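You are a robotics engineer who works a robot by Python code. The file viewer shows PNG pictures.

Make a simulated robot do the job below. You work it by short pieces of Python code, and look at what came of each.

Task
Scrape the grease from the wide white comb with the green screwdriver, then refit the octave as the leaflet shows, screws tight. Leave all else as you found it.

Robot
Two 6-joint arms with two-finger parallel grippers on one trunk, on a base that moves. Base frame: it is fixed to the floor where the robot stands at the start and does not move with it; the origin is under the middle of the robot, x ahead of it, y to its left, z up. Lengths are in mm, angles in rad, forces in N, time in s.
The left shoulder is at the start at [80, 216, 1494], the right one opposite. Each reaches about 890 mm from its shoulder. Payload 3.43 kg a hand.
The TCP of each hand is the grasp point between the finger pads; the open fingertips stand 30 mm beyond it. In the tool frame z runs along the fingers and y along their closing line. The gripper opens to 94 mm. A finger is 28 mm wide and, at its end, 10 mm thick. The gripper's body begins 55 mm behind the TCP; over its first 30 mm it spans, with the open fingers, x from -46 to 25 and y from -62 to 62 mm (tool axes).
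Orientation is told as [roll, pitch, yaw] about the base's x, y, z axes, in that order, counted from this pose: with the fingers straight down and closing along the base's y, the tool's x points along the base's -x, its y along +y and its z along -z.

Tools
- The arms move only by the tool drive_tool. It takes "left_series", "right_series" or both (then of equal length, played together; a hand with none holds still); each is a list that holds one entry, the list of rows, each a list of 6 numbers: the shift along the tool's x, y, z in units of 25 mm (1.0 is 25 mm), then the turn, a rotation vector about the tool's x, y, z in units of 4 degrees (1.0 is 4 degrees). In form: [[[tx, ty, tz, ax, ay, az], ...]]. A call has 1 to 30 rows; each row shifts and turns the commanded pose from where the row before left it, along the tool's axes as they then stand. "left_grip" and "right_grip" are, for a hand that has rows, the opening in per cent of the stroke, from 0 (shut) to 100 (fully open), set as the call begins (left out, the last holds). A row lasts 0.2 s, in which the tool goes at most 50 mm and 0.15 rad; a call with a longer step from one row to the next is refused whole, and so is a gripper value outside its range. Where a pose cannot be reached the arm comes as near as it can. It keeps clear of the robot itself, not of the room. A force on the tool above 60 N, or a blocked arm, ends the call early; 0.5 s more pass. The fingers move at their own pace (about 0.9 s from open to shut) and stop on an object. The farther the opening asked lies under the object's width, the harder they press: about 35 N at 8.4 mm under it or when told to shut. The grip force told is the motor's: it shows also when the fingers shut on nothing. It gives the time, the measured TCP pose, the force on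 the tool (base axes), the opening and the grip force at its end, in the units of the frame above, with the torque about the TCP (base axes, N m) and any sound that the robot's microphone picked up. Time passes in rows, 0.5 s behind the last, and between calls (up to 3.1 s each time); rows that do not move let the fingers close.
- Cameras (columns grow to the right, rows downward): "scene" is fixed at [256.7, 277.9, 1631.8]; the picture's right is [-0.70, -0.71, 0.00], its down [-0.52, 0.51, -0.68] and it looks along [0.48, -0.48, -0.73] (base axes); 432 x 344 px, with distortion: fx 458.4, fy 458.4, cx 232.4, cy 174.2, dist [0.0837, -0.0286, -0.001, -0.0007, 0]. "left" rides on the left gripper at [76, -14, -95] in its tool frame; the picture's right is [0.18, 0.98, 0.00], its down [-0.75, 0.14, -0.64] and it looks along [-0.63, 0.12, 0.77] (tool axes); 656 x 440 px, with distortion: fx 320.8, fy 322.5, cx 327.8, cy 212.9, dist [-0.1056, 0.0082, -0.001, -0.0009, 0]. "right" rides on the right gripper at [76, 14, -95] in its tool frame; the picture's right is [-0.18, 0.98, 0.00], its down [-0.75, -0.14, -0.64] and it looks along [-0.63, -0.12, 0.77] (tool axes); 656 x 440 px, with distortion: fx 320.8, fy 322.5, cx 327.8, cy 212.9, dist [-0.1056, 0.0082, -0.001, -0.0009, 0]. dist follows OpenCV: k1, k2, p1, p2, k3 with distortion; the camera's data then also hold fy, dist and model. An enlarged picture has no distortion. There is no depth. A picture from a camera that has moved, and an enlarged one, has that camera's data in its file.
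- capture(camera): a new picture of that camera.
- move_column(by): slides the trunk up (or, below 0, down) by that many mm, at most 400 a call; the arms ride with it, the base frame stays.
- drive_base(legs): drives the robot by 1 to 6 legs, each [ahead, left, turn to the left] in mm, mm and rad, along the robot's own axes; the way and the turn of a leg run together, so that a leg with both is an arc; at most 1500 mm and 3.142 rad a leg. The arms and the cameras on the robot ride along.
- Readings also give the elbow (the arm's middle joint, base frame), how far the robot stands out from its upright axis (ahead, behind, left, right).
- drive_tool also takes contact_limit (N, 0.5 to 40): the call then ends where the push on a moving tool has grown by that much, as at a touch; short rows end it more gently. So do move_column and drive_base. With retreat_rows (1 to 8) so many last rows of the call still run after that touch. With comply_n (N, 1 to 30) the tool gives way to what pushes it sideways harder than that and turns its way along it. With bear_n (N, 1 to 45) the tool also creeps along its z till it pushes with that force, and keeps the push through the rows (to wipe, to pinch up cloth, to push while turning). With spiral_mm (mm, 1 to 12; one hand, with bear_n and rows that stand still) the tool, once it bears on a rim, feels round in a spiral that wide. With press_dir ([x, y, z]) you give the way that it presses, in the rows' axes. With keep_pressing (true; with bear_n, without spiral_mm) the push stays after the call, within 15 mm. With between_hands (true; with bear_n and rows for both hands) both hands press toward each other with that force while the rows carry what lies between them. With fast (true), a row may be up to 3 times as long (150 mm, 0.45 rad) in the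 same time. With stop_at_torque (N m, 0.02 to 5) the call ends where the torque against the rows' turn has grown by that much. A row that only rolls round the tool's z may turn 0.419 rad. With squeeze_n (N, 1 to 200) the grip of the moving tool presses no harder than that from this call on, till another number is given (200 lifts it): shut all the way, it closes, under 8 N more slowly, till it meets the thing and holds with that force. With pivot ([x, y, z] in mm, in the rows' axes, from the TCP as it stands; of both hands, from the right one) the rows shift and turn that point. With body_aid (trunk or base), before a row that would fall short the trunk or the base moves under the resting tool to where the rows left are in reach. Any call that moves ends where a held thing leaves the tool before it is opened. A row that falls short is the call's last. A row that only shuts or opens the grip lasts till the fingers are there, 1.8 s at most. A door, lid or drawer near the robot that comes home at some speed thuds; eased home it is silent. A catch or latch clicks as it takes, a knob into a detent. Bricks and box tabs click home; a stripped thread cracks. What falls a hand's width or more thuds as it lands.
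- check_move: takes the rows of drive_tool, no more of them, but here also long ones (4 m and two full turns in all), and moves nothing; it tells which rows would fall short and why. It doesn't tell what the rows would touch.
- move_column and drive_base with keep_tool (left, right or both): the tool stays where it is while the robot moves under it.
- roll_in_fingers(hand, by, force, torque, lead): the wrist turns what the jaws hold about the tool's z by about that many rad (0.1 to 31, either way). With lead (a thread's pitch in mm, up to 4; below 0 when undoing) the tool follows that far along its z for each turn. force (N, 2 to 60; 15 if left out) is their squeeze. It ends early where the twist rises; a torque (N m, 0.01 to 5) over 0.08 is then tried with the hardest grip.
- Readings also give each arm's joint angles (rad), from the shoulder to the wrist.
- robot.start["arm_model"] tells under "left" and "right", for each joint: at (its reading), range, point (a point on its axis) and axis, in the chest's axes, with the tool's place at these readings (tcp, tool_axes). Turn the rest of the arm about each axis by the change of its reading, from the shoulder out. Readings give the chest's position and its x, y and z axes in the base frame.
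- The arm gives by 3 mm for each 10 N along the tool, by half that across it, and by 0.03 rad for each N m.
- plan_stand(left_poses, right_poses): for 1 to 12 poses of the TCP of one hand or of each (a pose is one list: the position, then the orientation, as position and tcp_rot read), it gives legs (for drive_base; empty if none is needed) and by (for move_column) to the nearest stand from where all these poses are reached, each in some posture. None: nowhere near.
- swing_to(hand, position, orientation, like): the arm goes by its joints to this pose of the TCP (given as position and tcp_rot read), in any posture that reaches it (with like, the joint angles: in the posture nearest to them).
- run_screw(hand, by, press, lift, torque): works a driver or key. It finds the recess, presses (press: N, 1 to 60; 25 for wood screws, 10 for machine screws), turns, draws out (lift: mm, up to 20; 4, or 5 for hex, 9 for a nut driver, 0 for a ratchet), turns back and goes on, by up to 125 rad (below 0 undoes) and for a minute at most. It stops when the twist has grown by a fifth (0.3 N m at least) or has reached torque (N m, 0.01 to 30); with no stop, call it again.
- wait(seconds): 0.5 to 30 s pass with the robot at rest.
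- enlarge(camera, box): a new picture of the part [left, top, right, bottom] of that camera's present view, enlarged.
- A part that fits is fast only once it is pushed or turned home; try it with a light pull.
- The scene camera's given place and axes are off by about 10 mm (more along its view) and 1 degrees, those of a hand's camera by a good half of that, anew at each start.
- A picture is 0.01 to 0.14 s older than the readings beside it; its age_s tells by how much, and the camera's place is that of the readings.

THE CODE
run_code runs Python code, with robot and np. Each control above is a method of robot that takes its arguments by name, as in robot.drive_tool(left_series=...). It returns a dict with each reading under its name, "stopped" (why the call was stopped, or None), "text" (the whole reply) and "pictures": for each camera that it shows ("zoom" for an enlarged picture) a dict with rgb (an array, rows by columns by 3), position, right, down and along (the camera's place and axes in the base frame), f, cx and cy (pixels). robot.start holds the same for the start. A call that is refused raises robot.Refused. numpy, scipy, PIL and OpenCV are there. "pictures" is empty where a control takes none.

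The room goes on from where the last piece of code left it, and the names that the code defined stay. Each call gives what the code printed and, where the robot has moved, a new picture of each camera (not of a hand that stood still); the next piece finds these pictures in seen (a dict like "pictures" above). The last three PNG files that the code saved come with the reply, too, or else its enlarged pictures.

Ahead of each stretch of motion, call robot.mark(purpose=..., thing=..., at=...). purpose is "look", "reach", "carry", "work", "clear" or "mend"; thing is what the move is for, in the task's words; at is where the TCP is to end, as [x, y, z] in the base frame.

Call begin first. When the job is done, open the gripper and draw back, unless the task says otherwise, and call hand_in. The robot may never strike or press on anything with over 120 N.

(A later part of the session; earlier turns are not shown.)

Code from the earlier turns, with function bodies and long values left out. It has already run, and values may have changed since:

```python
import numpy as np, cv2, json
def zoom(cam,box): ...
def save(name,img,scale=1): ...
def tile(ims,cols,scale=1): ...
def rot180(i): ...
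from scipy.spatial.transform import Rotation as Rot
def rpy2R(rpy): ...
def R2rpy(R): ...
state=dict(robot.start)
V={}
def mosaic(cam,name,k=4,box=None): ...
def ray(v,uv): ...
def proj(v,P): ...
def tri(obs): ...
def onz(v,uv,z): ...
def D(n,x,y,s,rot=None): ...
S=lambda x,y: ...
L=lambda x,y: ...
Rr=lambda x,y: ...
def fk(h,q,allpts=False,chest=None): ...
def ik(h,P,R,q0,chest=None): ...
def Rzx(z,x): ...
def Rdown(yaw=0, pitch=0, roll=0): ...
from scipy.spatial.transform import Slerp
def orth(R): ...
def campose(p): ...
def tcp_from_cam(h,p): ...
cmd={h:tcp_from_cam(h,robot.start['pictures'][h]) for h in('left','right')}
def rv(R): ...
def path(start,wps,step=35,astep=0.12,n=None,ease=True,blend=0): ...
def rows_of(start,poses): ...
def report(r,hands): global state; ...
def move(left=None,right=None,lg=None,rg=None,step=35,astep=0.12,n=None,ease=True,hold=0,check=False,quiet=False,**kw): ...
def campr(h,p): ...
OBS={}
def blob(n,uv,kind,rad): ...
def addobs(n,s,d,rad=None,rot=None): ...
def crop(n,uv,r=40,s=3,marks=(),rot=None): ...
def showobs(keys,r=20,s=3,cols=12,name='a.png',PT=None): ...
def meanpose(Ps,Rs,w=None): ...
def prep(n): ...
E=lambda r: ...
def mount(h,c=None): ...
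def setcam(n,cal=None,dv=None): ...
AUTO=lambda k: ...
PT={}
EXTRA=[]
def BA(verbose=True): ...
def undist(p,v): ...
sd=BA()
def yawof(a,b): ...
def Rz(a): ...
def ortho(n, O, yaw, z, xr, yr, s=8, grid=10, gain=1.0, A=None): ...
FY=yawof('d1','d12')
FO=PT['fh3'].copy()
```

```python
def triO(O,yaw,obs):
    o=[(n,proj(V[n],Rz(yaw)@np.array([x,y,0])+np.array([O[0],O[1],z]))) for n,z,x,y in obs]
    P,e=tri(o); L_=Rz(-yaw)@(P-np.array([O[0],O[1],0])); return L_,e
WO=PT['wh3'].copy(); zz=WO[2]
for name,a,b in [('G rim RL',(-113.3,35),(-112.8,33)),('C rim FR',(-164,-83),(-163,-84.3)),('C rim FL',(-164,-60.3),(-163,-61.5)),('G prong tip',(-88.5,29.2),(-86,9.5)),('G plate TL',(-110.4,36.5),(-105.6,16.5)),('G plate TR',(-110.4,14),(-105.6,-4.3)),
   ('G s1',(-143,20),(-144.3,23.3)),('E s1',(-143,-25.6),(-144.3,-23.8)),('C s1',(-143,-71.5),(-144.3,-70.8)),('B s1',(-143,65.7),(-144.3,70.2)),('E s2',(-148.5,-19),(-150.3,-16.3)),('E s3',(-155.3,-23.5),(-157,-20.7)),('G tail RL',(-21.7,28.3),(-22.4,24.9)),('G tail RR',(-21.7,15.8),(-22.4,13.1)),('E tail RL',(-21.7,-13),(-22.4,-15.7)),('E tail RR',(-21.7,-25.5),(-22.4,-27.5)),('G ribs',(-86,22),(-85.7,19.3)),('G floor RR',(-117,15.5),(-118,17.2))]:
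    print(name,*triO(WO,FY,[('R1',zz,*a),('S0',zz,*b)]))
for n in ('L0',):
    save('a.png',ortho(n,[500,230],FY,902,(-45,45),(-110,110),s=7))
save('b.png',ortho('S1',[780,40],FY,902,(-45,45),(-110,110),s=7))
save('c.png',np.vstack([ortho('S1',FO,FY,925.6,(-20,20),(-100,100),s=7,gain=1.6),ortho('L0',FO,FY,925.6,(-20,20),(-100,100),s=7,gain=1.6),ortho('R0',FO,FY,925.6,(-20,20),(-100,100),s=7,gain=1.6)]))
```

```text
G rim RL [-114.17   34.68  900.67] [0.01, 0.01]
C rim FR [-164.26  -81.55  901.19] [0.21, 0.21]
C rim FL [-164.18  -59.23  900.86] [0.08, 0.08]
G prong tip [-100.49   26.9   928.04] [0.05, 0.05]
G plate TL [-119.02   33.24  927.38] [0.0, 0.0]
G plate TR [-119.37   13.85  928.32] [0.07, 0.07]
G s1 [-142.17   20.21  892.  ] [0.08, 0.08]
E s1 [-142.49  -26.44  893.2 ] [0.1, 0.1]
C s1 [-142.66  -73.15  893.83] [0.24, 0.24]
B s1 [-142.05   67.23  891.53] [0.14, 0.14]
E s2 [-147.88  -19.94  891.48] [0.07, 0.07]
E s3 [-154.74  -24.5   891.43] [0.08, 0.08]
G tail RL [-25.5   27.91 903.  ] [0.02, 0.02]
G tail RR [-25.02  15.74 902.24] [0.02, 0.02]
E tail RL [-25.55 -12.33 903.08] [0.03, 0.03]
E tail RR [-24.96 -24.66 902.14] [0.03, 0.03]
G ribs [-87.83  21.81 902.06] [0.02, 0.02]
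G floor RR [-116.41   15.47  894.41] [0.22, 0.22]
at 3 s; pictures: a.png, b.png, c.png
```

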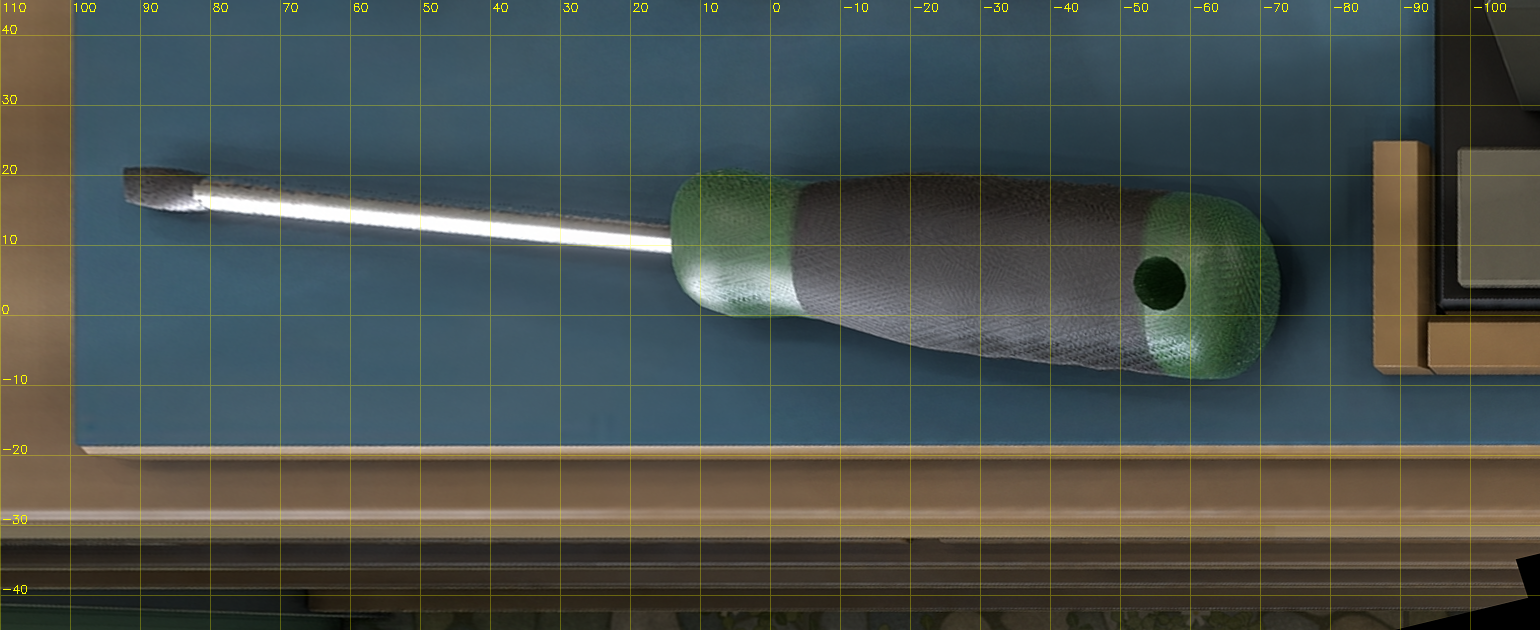

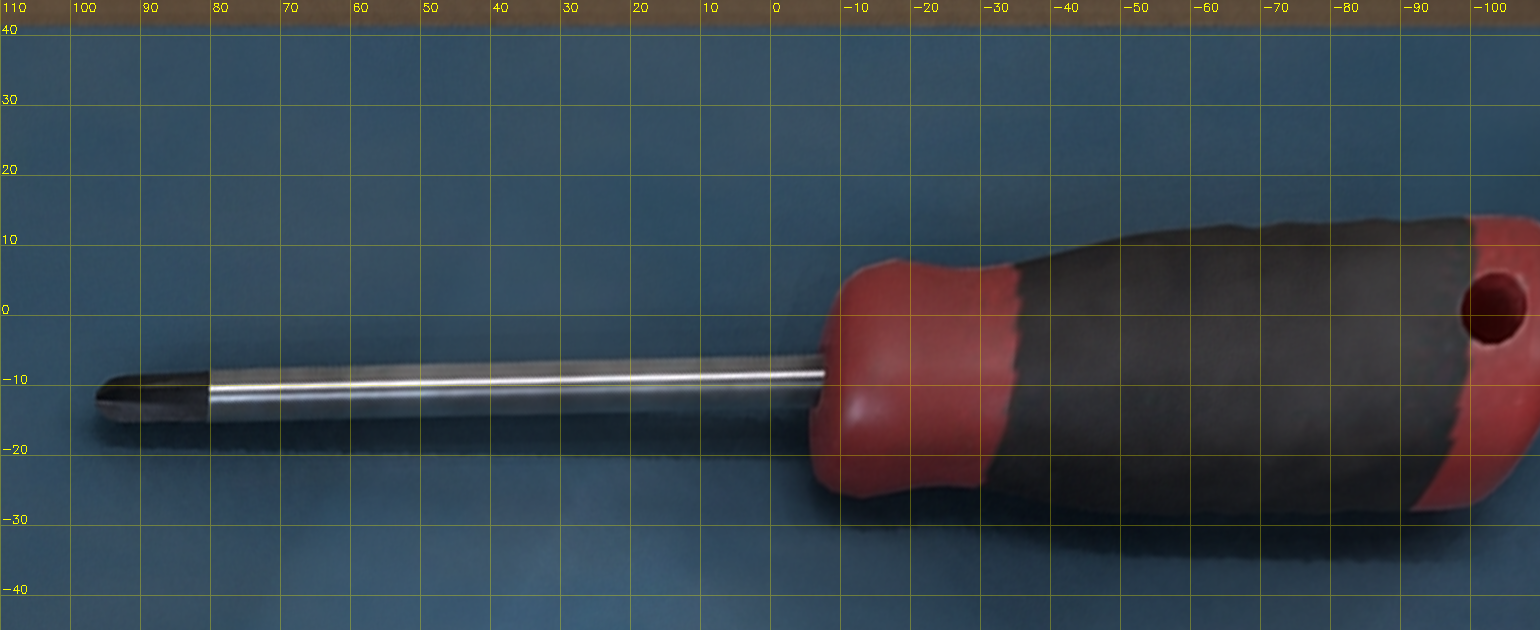

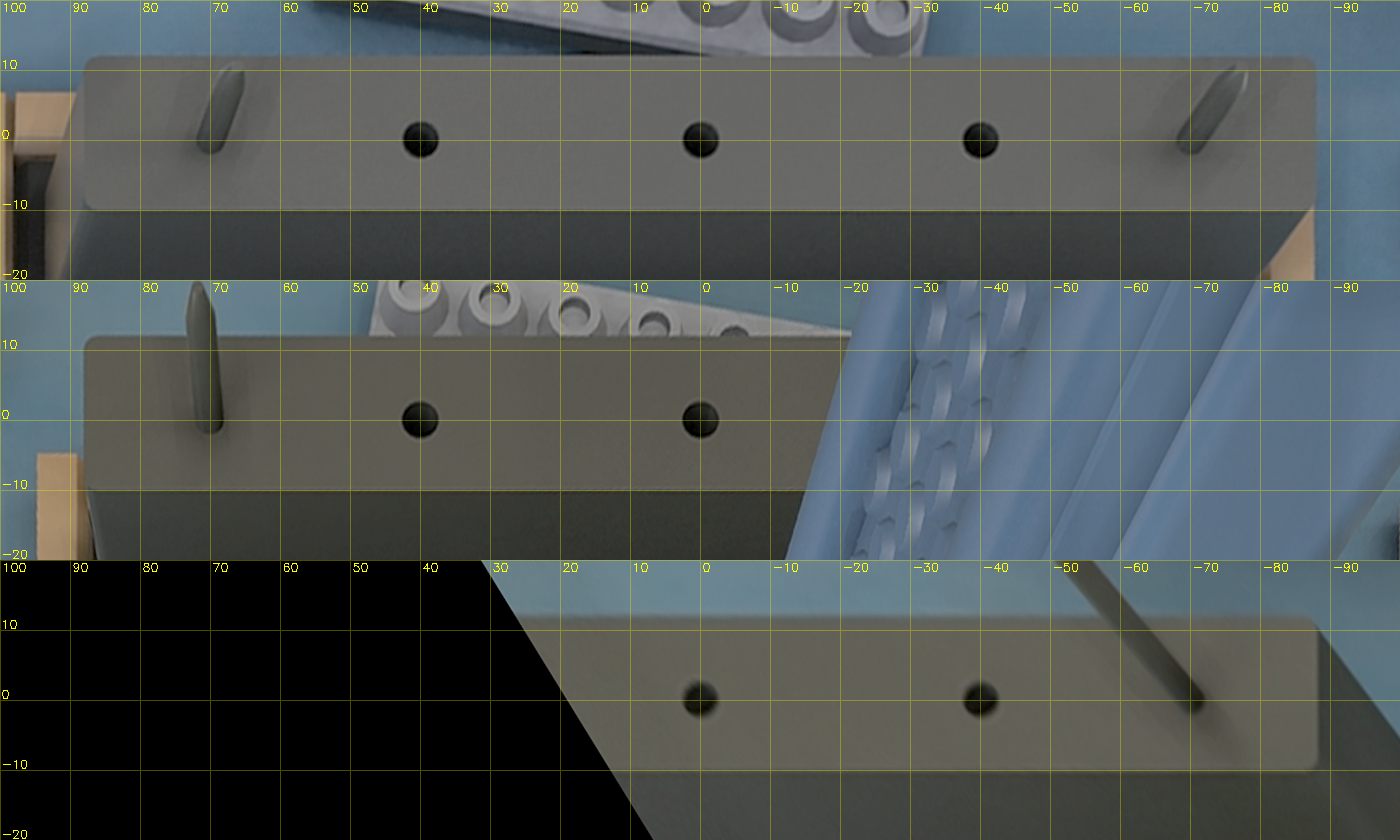

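```python
save('a.png',np.vstack([ortho('S1',FO,FY,930,(-185,-110),(-100,100),s=7,gain=1.6),ortho('L0',FO,FY,930,(-185,-110),(-100,100),s=7,gain=1.6)]))
BO=np.array([795,-150,0])
save('b.png',np.vstack([ortho('S1',BO,FY,920,(-110,40),(-100,100),s=5,gain=1.8),ortho('R1',BO,FY,920,(-110,40),(-100,100),s=5,gain=1.8)]))
```

```text
at 3 s; pictures: a.png, b.png
```

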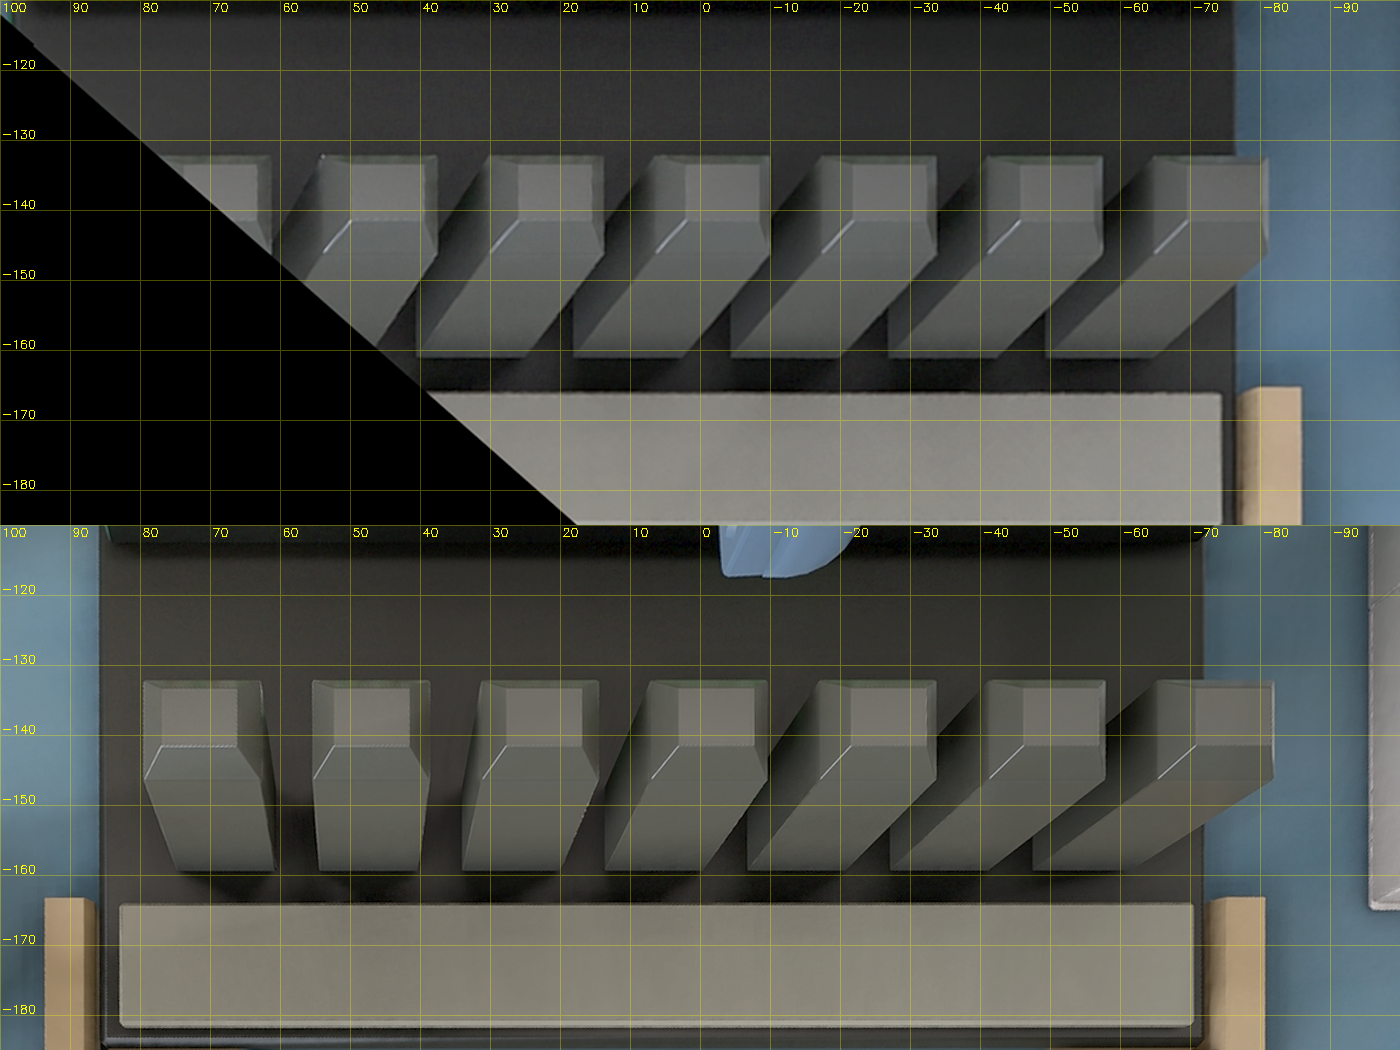

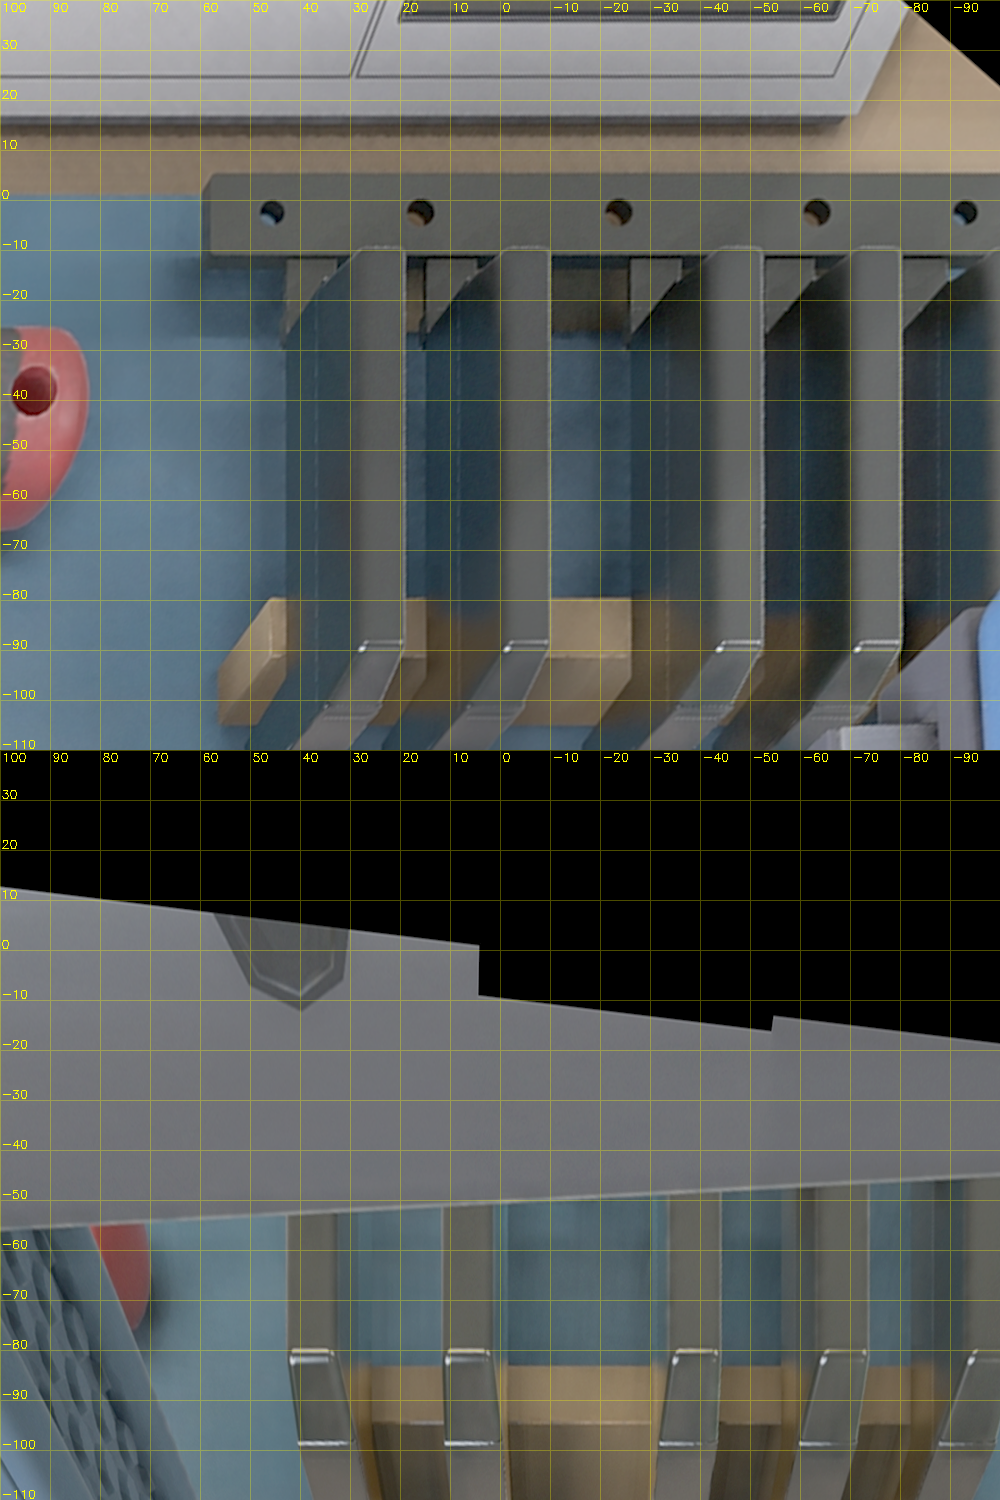

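```python
ZM=889.5
def loc(O,yaw,x,y,z): return Rz(yaw)@np.array([x,y,0.])+np.array([O[0],O[1],z])
gb=loc([500,230],FY,4.3,-72.5,902.2); gt=loc([500,230],FY,18.5,92.5,902.2); ga=(gt-gb)/np.linalg.norm(gt-gb)
print(gb,gt,ga)
TH=np.radians(62); UP=np.array([0,0,1.])
Rg=Rzx(ga*np.cos(TH)-UP*np.sin(TH),UP)
tipc=gb+ga*32; tipc[2]=898.3
Pg=tipc-30*Rg[:,2]; print(Pg,ik('right',Pg,Rg,state['right_joint angles']))
wp=[([530,20,1040],Rdown(-45,0,0)@np.eye(3)),(Pg+[0,0,75],Rg)]
wp[0]=(wp[0][0],Slerp([0,1],Rot.from_matrix([cmd['right'][1],Rg]))(0.55).as_matrix())
move(right=wp,check=True)
for p,R in path(cmd['right'],wp)[::3]:
    q,e=ik('right',p,R,state['right_joint angles']); print(p,q,round(e,1),fk('right',q,True)[2][5])
print(fk('left',state['left_joint angles'],True)[2])
```

```text
[500.13 157.37 902.2 ] [523.78 321.29 902.2 ] [0.14 0.99 0.  ]
[502.69 175.1  924.79] (array([-0.63,  0.46,  0.  ,  0.96,  0.39, -1.1 ,  2.22]), np.float64(3.955679357175338e-11))
17 rows: every row is in reach
[ 573.12 -152.46 1016.05] [-0.12  0.42  0.    1.4   0.01 -1.82  0.16] 0.0 [ 574.73 -154.49 1221.03]
[ 558.31  -93.25 1024.27] [-0.21  0.43  0.    1.41  0.11 -1.87  0.58] 0.0 [ 570.08 -112.89 1227.99]
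[ 542.17  -28.66 1033.24] [-0.3   0.43  0.    1.42  0.23 -1.86  1.03] 0.0 [ 558.32  -69.78 1233.42]
[ 527.05   36.78 1035.65] [-0.39  0.42  0.    1.43  0.32 -1.78  1.48] 0.0 [ 540.11  -25.67 1230.47]
[ 515.07  104.81 1018.01] [-0.5   0.42  0.    1.36  0.36 -1.58  1.89] 0.0 [ 517.94   23.74 1206.28]
[ 504.09  167.17 1001.85] [-0.61  0.43  0.    1.27  0.36 -1.37  2.27] 0.0 [ 492.4    73.33 1183.73]
[[  80.4   216.   1597.5 ]
 [  80.4   215.99 1495.6 ]
 [ 145.11  229.25 1409.26]
 [ 325.04  266.07 1230.29]
 [ 428.22  287.15 1205.7 ]
 [ 638.22  330.18 1231.46]
 [ 652.87  330.04 1163.01]]
at 3 s; pictures: scene
```

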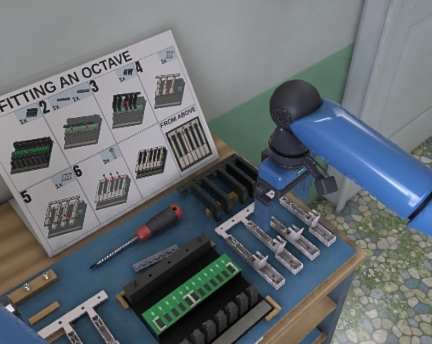

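```python
robot.mark(purpose='reach',thing='green screwdriver',at=[float(x) for x in Pg])
r=move(right=wp,rg=52)
def snap(cam,name,k=4,box=None,show=None,scale=0.7):
    v=mosaic(cam,name,k,box); prep(name); setcam(name)
    if cam!='scene': v['cmd']=cmd[cam]; campr(cam,v['tiles'][0])
    if show: save(show,v['rgb'] if cam=='scene' else rot180(v['rgb']),scale)
    return v
v=snap('right','R2',4,[160,0,500,300],'a.png',0.8)
```

```text
> right joints allow a turn about the tool's z of: [0.698, -5.236]
right t=6.5 pos [ 503.   173.3 1000.1] d_cmd [ 0.31 -1.8   0.31] drot [-0.06  0.26 -0.26] F [-0.2, 0.9, -0.4] M [-0.02, -0.03, -0.02] gap 48.8 grip 0.0 q [-0.621, 0.428, 0.0, 1.264, 0.354, -1.354, 2.325] chest z 1495.4
right cam-cmd [ 1.15 -1.3  -0.29] [ 0.07  0.28 -0.33] | read-cmd [ 0.31 -1.8   0.31] [-0.06  0.26 -0.26] | fk-cmd [ 1.3  -2.06  1.95] [-0.02  0.2  -0.37]
at 7 s; pictures: scene, right, a.png
```

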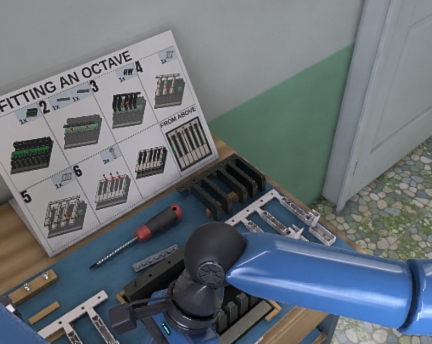

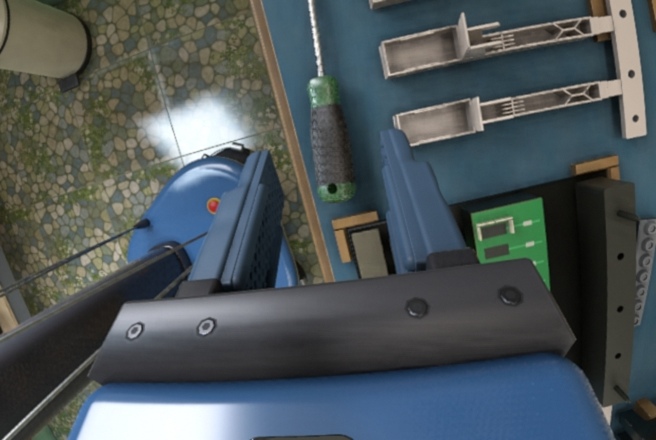

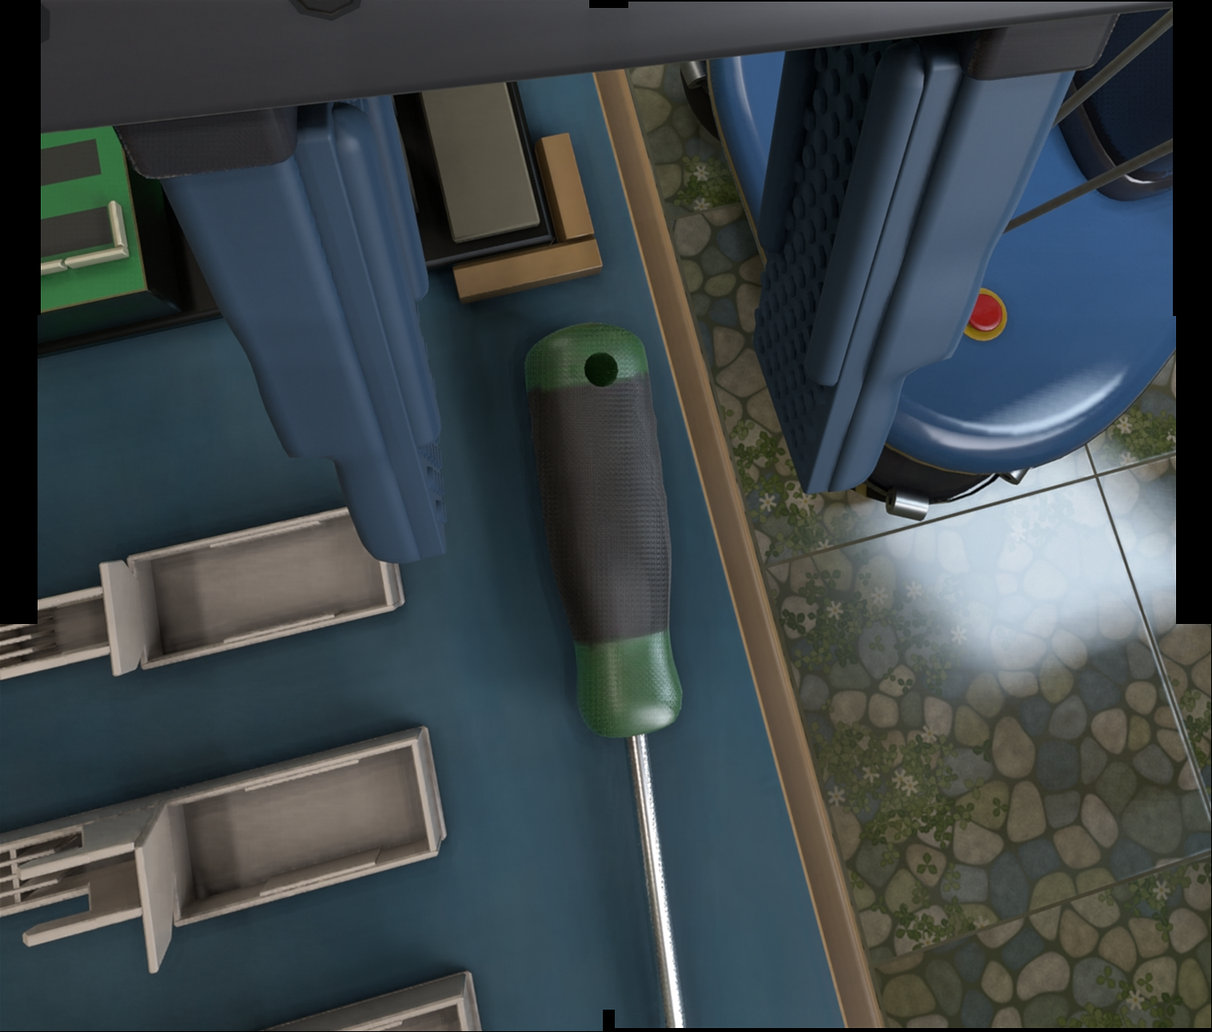

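```python
v=snap('right','R2b',4,[370,0,656,400],'a.png',0.7)
def autoobs(n,keys,rad=None,tol=14):
    v=V[n]; H,W=v['rgb'].shape[:2]; got=[]
    for k in keys:
        uv=proj(v,PT[k]); dist=(PT[k]-v['position'])@v['R'][:,2]; r=rad or int(np.clip(v['f']/dist*4.6,12,45))
        if not(r<uv[0]<W-r and r<uv[1]<H-r): continue
        kind='white' if k[0]=='d' else 'dark' if k[:2] in('fh','bh') else 'whole'
        u=blob(n,uv,kind,r); u=blob(n,u,kind,r)
        if 0<np.linalg.norm(u-uv)<tol: OBS[n,k]=u; got.append((n,k))
    return got
got=autoobs('R2b',['d1','d2','d3','fh2','fh3','fh4','nh3','nh4','nh5'])
showobs(got,r=30,s=2,cols=9,name='b.png',PT=PT)
save('c.png',np.vstack([ortho('L0',[500,230],FY,902,(-25,45),(-90,110),s=7),ortho('R2',[500,230],FY,902,(-25,45),(-90,110),s=7)]))
```

```text
right cam-cmd [ 1.15 -1.3  -0.29] [ 0.07  0.28 -0.33] | read-cmd [ 0.31 -1.8   0.31] [-0.06  0.26 -0.26] | fk-cmd [ 1.3  -2.06  1.95] [-0.02  0.2  -0.37]
at 7 s; pictures: a.png, b.png, c.png
```

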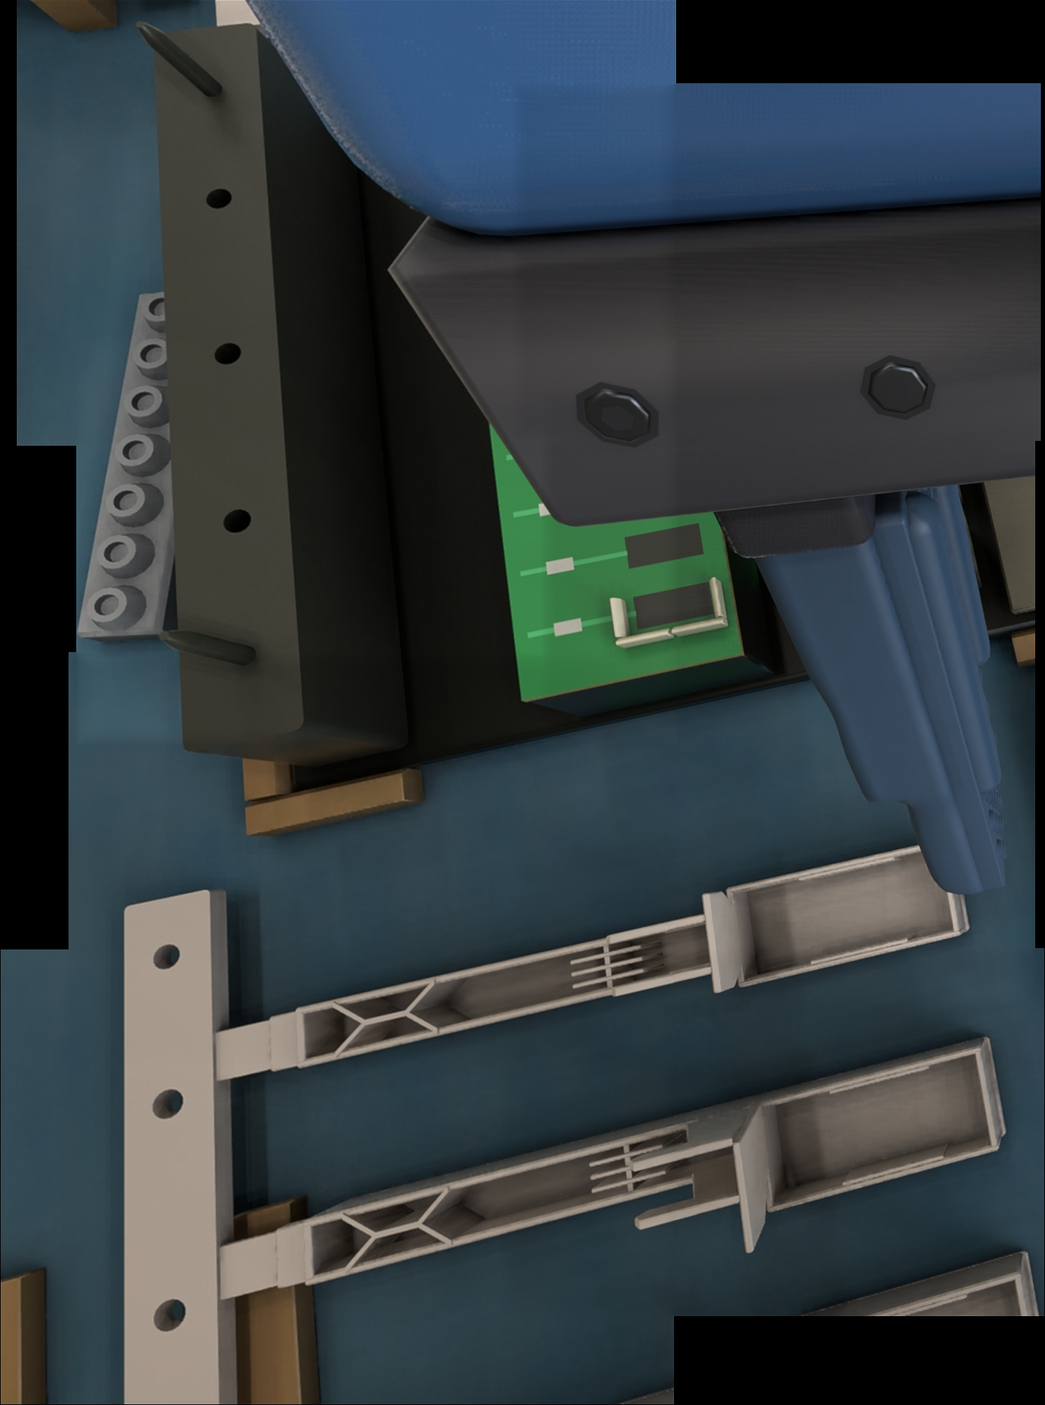

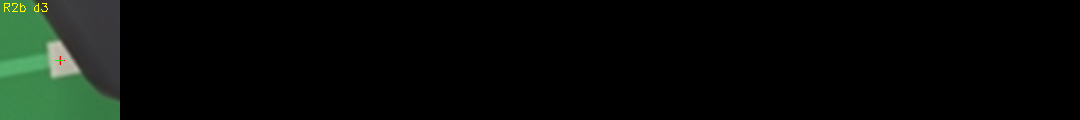

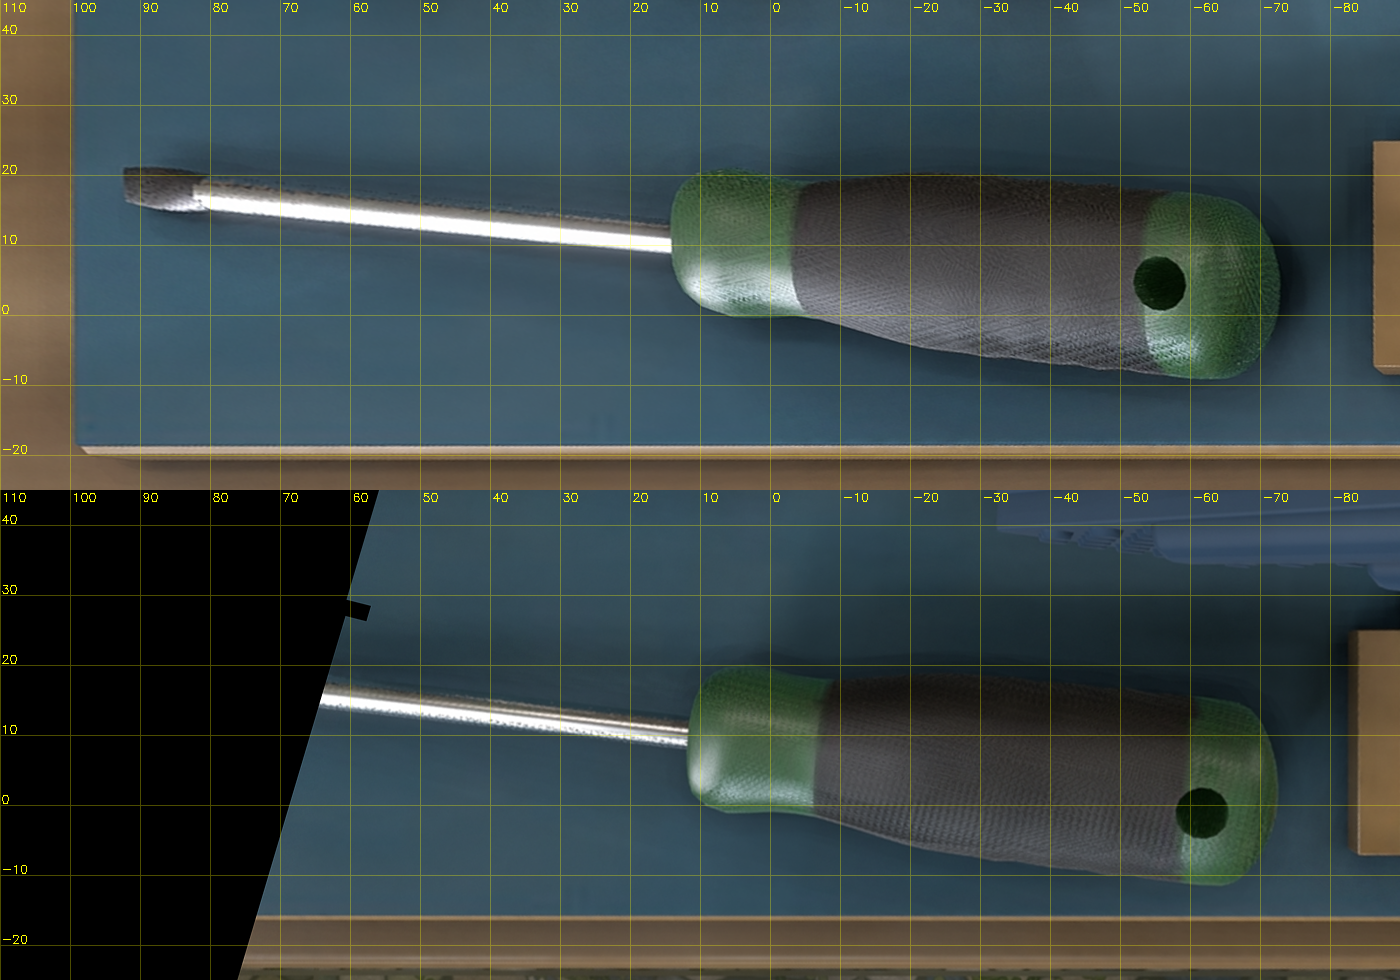

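```python
OBS.pop(('R2b','d3'))
v=V['R2b']; ims=[]
for k in ['d1','d2','d3','fh2','fh3','fh4','nh3','nh4','nh5']:
    uv=proj(v,PT[k]); dist=(PT[k]-v['position'])@v['R'][:,2]; r=int(np.clip(v['f']/dist*4.6,12,45))
    u=blob('R2b',uv,'white' if k[0]=='d' else 'dark' if k[:2]=='fh' else 'whole',r); print(k,uv,u,r,v['rgb'].shape)
    ims.append(crop('R2b',uv,40,2,[(uv,(0,255,0))]))
save('a.png',tile(ims,9))
```

```text
d1 [ 695.46 1106.77] [ 683.19 1110.82] 29 (2008, 1493, 3)
d2 [ 706.6  1194.85] [ 694.73 1198.36] 29 (2008, 1493, 3)
d3 [ 717.   1278.44] [ 716.3  1278.22] 29 (2008, 1493, 3)
fh2 [1172.16 1259.13] [1155.65 1262.3 ] 31 (2008, 1493, 3)
fh3 [1184.16 1499.31] [1168.87 1501.63] 29 (2008, 1493, 3)
fh4 [1195.54 1721.25] [1181.45 1723.27] 28 (2008, 1493, 3)
nh3 [1274.35  112.14] [1274.35  112.14] 33 (2008, 1493, 3)
nh4 [1275.4   417.93] [1275.4   417.93] 31 (2008, 1493, 3)
nh5 [1275.97  630.55] [1275.97  630.55] 30 (2008, 1493, 3)
at 7 s; pictures: a.png
```

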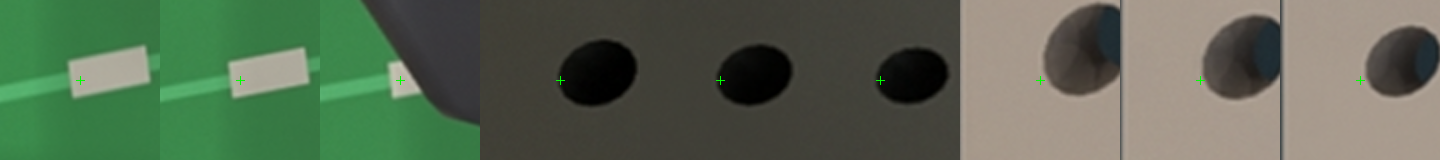

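```python
def addobs2(n,s,d,rad):
    for k,(x,y) in d.items():
        uv=np.array(D(n,x,y,s)[1]); kind='white' if k[0]=='d' else 'dark' if k[:2] in('fh','bh') else 'whole'
        u=blob(n,uv,kind,rad); u=blob(n,u,kind,rad); OBS[n,k]=u
    return [(n,k) for k in d]
got=addobs2('R2b',.7,dict(d1=(567,627),d2=(559,566),fh2=(237,521),fh3=(228,354),fh4=(219,199),nh5=(166,956),nh4=(168,1104),nh3=(170,1315)),32)
sd=BA()
showobs(got,r=30,s=2,cols=9,name='b.png',PT=PT)
for k in ('fh2','fh3','fh4','d1','d12','wh1','wh3','wh5','nh3'): print(k,PT[k],sd[k])
```

```text
cost 18.54127908197655 371
scene [ 4.69  2.21 -5.06 22.13  3.13 -1.41] sd [1.74 1.29 1.58 2.09 1.84 1.31]
left [ 2.72  1.93 -6.08  0.81  2.3   8.91] sd [0.53 0.28 0.95 2.12 1.58 0.94]
right [ 2.08  0.21 -2.08 -4.37  0.16 -5.7 ] sd [0.51 0.32 0.96 1.65 1.39 0.89]
g [ 23.13  39.52  21.67 -62.59  22.35  47.33 -53.6   13.49  29.36 -12.79  29.6 ]
L0 [-0.01 -0.22 -0.07  0.46 -0.51 -0.36]
L1 [-0.45 -0.13 -0.62  0.26  0.52 -0.3 ]
R0 [ 0.22 -0.14  0.05 -0.01 -0.41 -0.54]
R1 [-0.12  0.71  0.3   0.59  0.28 -0.25]
R2b [ 0.34 -0.12  0.3   0.13 -0.28  0.52]
L0 med err 0.19 []
L1 med err 0.13 []
R0 med err 0.15 []
R1 med err 0.12 []
R2b med err 0.1 []
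S0 med err 0.16 []
S1 med err 0.19 []
fh2 [669.8   74.52 925.72] [0.5  0.37 1.04]
fh3 [667.49  34.57 925.71] [0.5  0.37 1.04]
fh4 [665.2   -5.39 925.7 ] [0.5  0.37 1.04]
d1 [612.79 113.63 919.72] [0.48 0.36 1.03]
d12 [604.12 -37.82 919.72] [0.49 0.36 1.02]
wh1 [671.9  -99.65 897.6 ] [0.56 0.41 1.07]
wh3 [ 667.82 -169.54  897.6 ] [0.59 0.43 1.08]
wh5 [ 663.8  -239.41  897.63] [0.63 0.42 1.08]
nh3 [717.13 226.02 902.03] [0.56 0.42 1.05]
at 7 s; pictures: b.png
```

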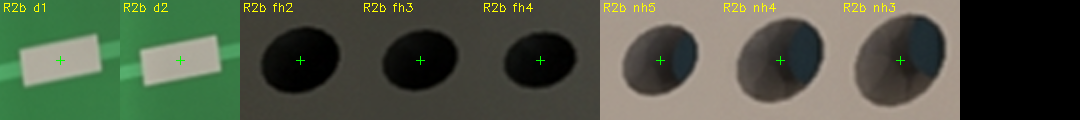

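```python
V['R2']['hand']=V['R2b']['hand']; setcam('R2')
FY=yawof('d1','d12'); FO=PT['fh3'].copy(); WO=PT['wh3'].copy(); print(FY)
save('c.png',np.vstack([ortho('L0',[500,230],FY,902,(-25,45),(-100,110),s=7),ortho('R2',[500,230],FY,902,(-25,45),(-100,110),s=7)]))
NY=yawof('nh2','nh5'); NO=PT['nh3'].copy()
save('a.png',ortho('R2b',NO,NY,902,(-180,20),(-90,90),s=6))
save('b.png',ortho('L0',NO,NY,902,(-180,20),(-90,90),s=6))
```

```text
-3.2772653544315373
at 7 s; pictures: c.png, a.png, b.png
```

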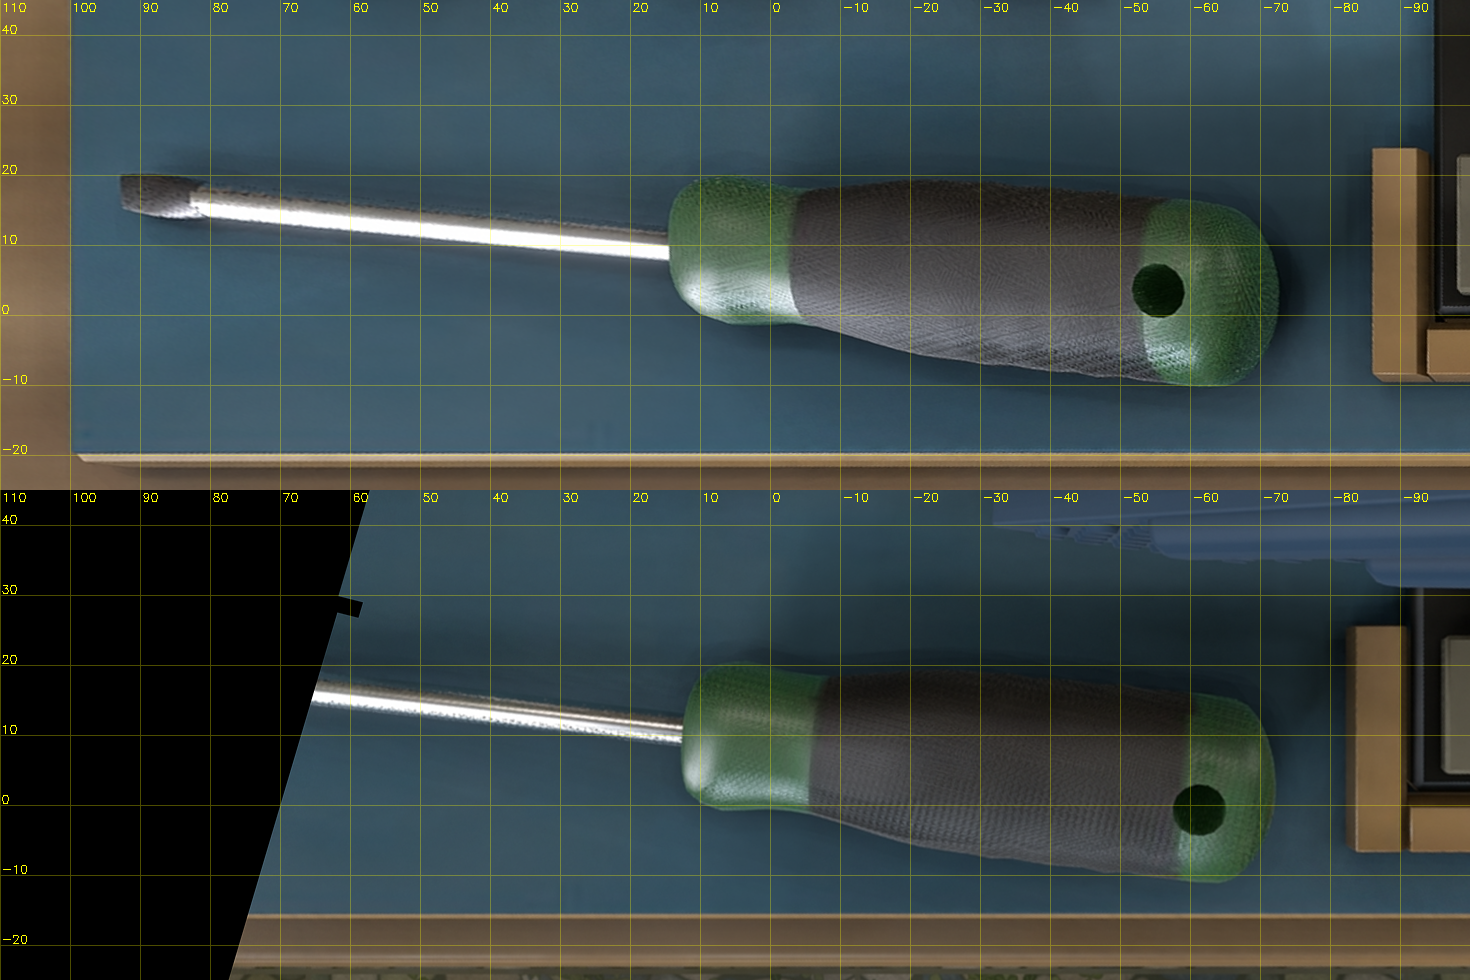

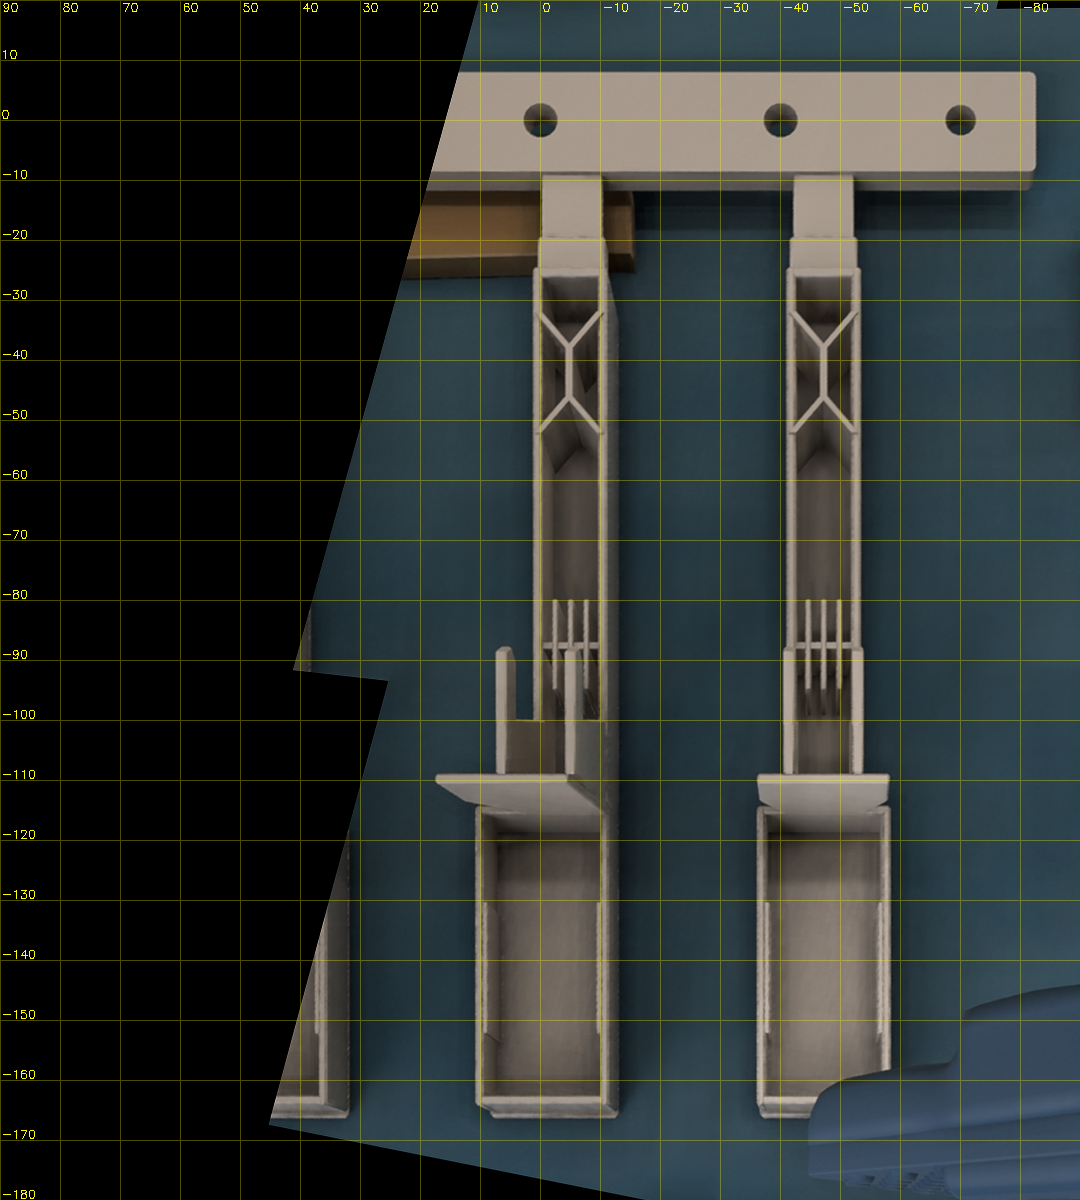

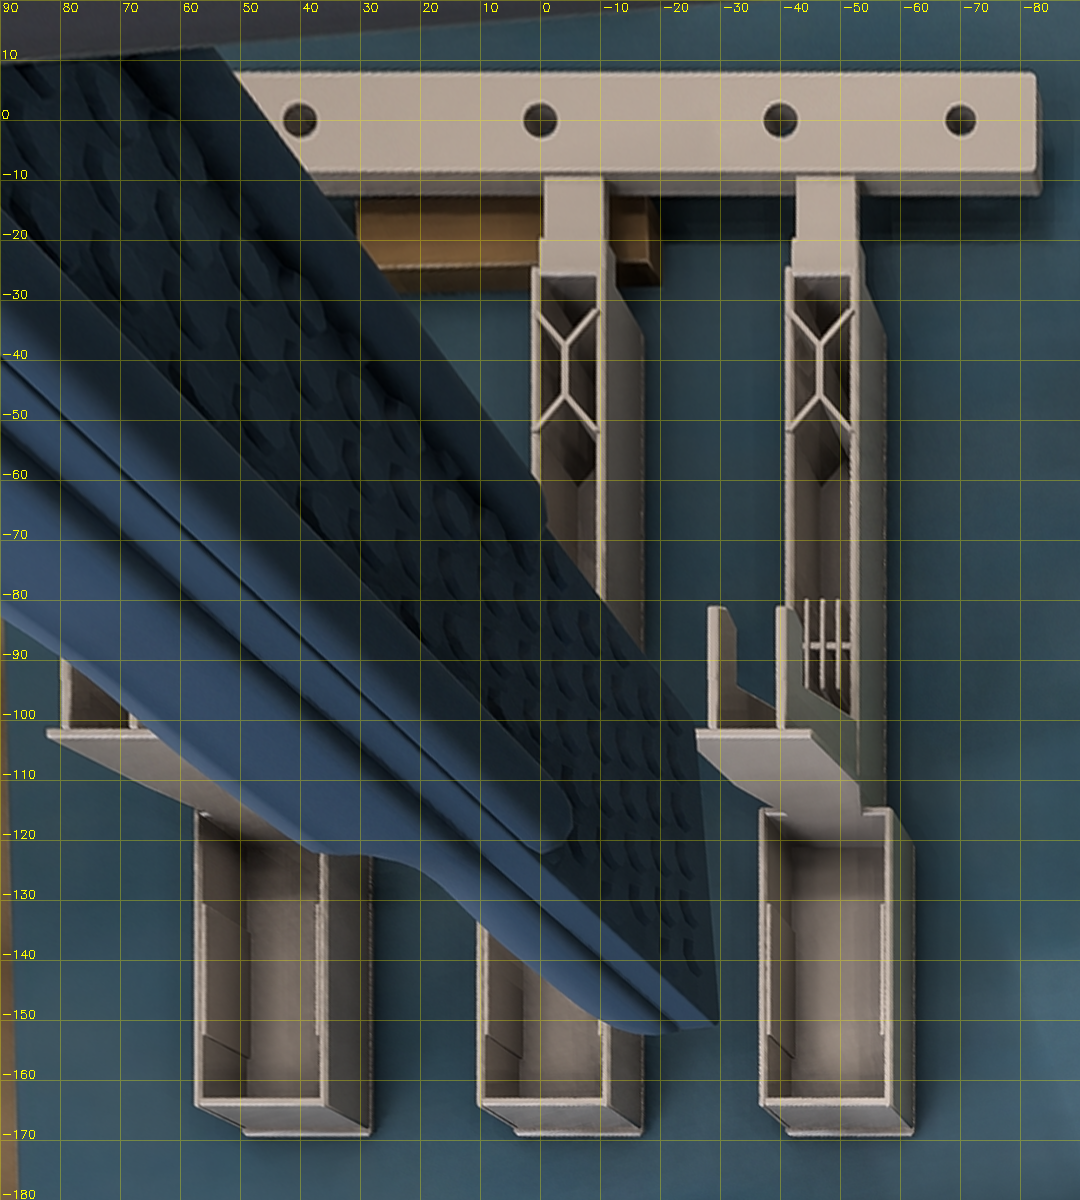

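```python
NK={'left':1,'right':1}
def fuse(h,P,R,gain=None):
    NK[h]+=1; g=gain if gain is not None else max(1/NK[h],0.25)
    cmd[h]=(cmd[h][0]+g*(P-cmd[h][0]),E(g*rv(R@cmd[h][1].T))@cmd[h][1])
def readpose(h): return np.array(state[h+'_position']),rpy2R(state[h+'_tcp_rot'])
fuse('right',*V['R2b']['hand'],gain=0.85); fuse('left',*V['L1']['hand'],gain=0.6); NK={'left':3,'right':3}
gb=loc([500,230],FY,1.1,-72,902.2); gt=loc([500,230],FY,19.3,92.5,902.2); ga=(gt-gb)/np.linalg.norm(gt-gb)
GREEN0=(gb.copy(),gt.copy())
Rg=Rzx(ga*np.cos(TH)-UP*np.sin(TH),UP)
tipc=gb+ga*32; tipc[2]=897.7
Pg=tipc-30*Rg[:,2]; print(Pg)
r=move(right=[(Pg+[0,0,25],Rg),(Pg,Rg)],step=18)
r=move(right=[cmd['right']],n=1,rg=0)
```

```text
[499.97 175.72 924.19]
  > right joints allow a turn about the tool's z of: [0.698, -5.236]
right t=8.2 pos [499.5 175.4 924.8] d_cmd [-0.47 -0.32  0.61] drot [ 0.06 -0.47 -0.06] F [-0.4, -0.1, 1.0] M [0.0, 0.0, -0.01] gap 48.8 grip 0.0 q [-0.635, 0.447, 0.0, 0.997, 0.372, -1.101, 2.26] chest z 1495.5
  > right joints allow a turn about the tool's z of: [0.698, -5.236]
right t=9.2 pos [499.1 176.2 925.5] d_cmd [-0.87  0.48  1.31] drot [ 0.09 -0.27  0.11] F [-0.8, 0.3, 3.0] M [0.06, 0.09, 0.01] gap 25.7 grip 35.3 q [-0.635, 0.445, 0.0, 0.998, 0.374, -1.105, 2.258] chest z 1495.5
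at 9 s; pictures: scene, right
```

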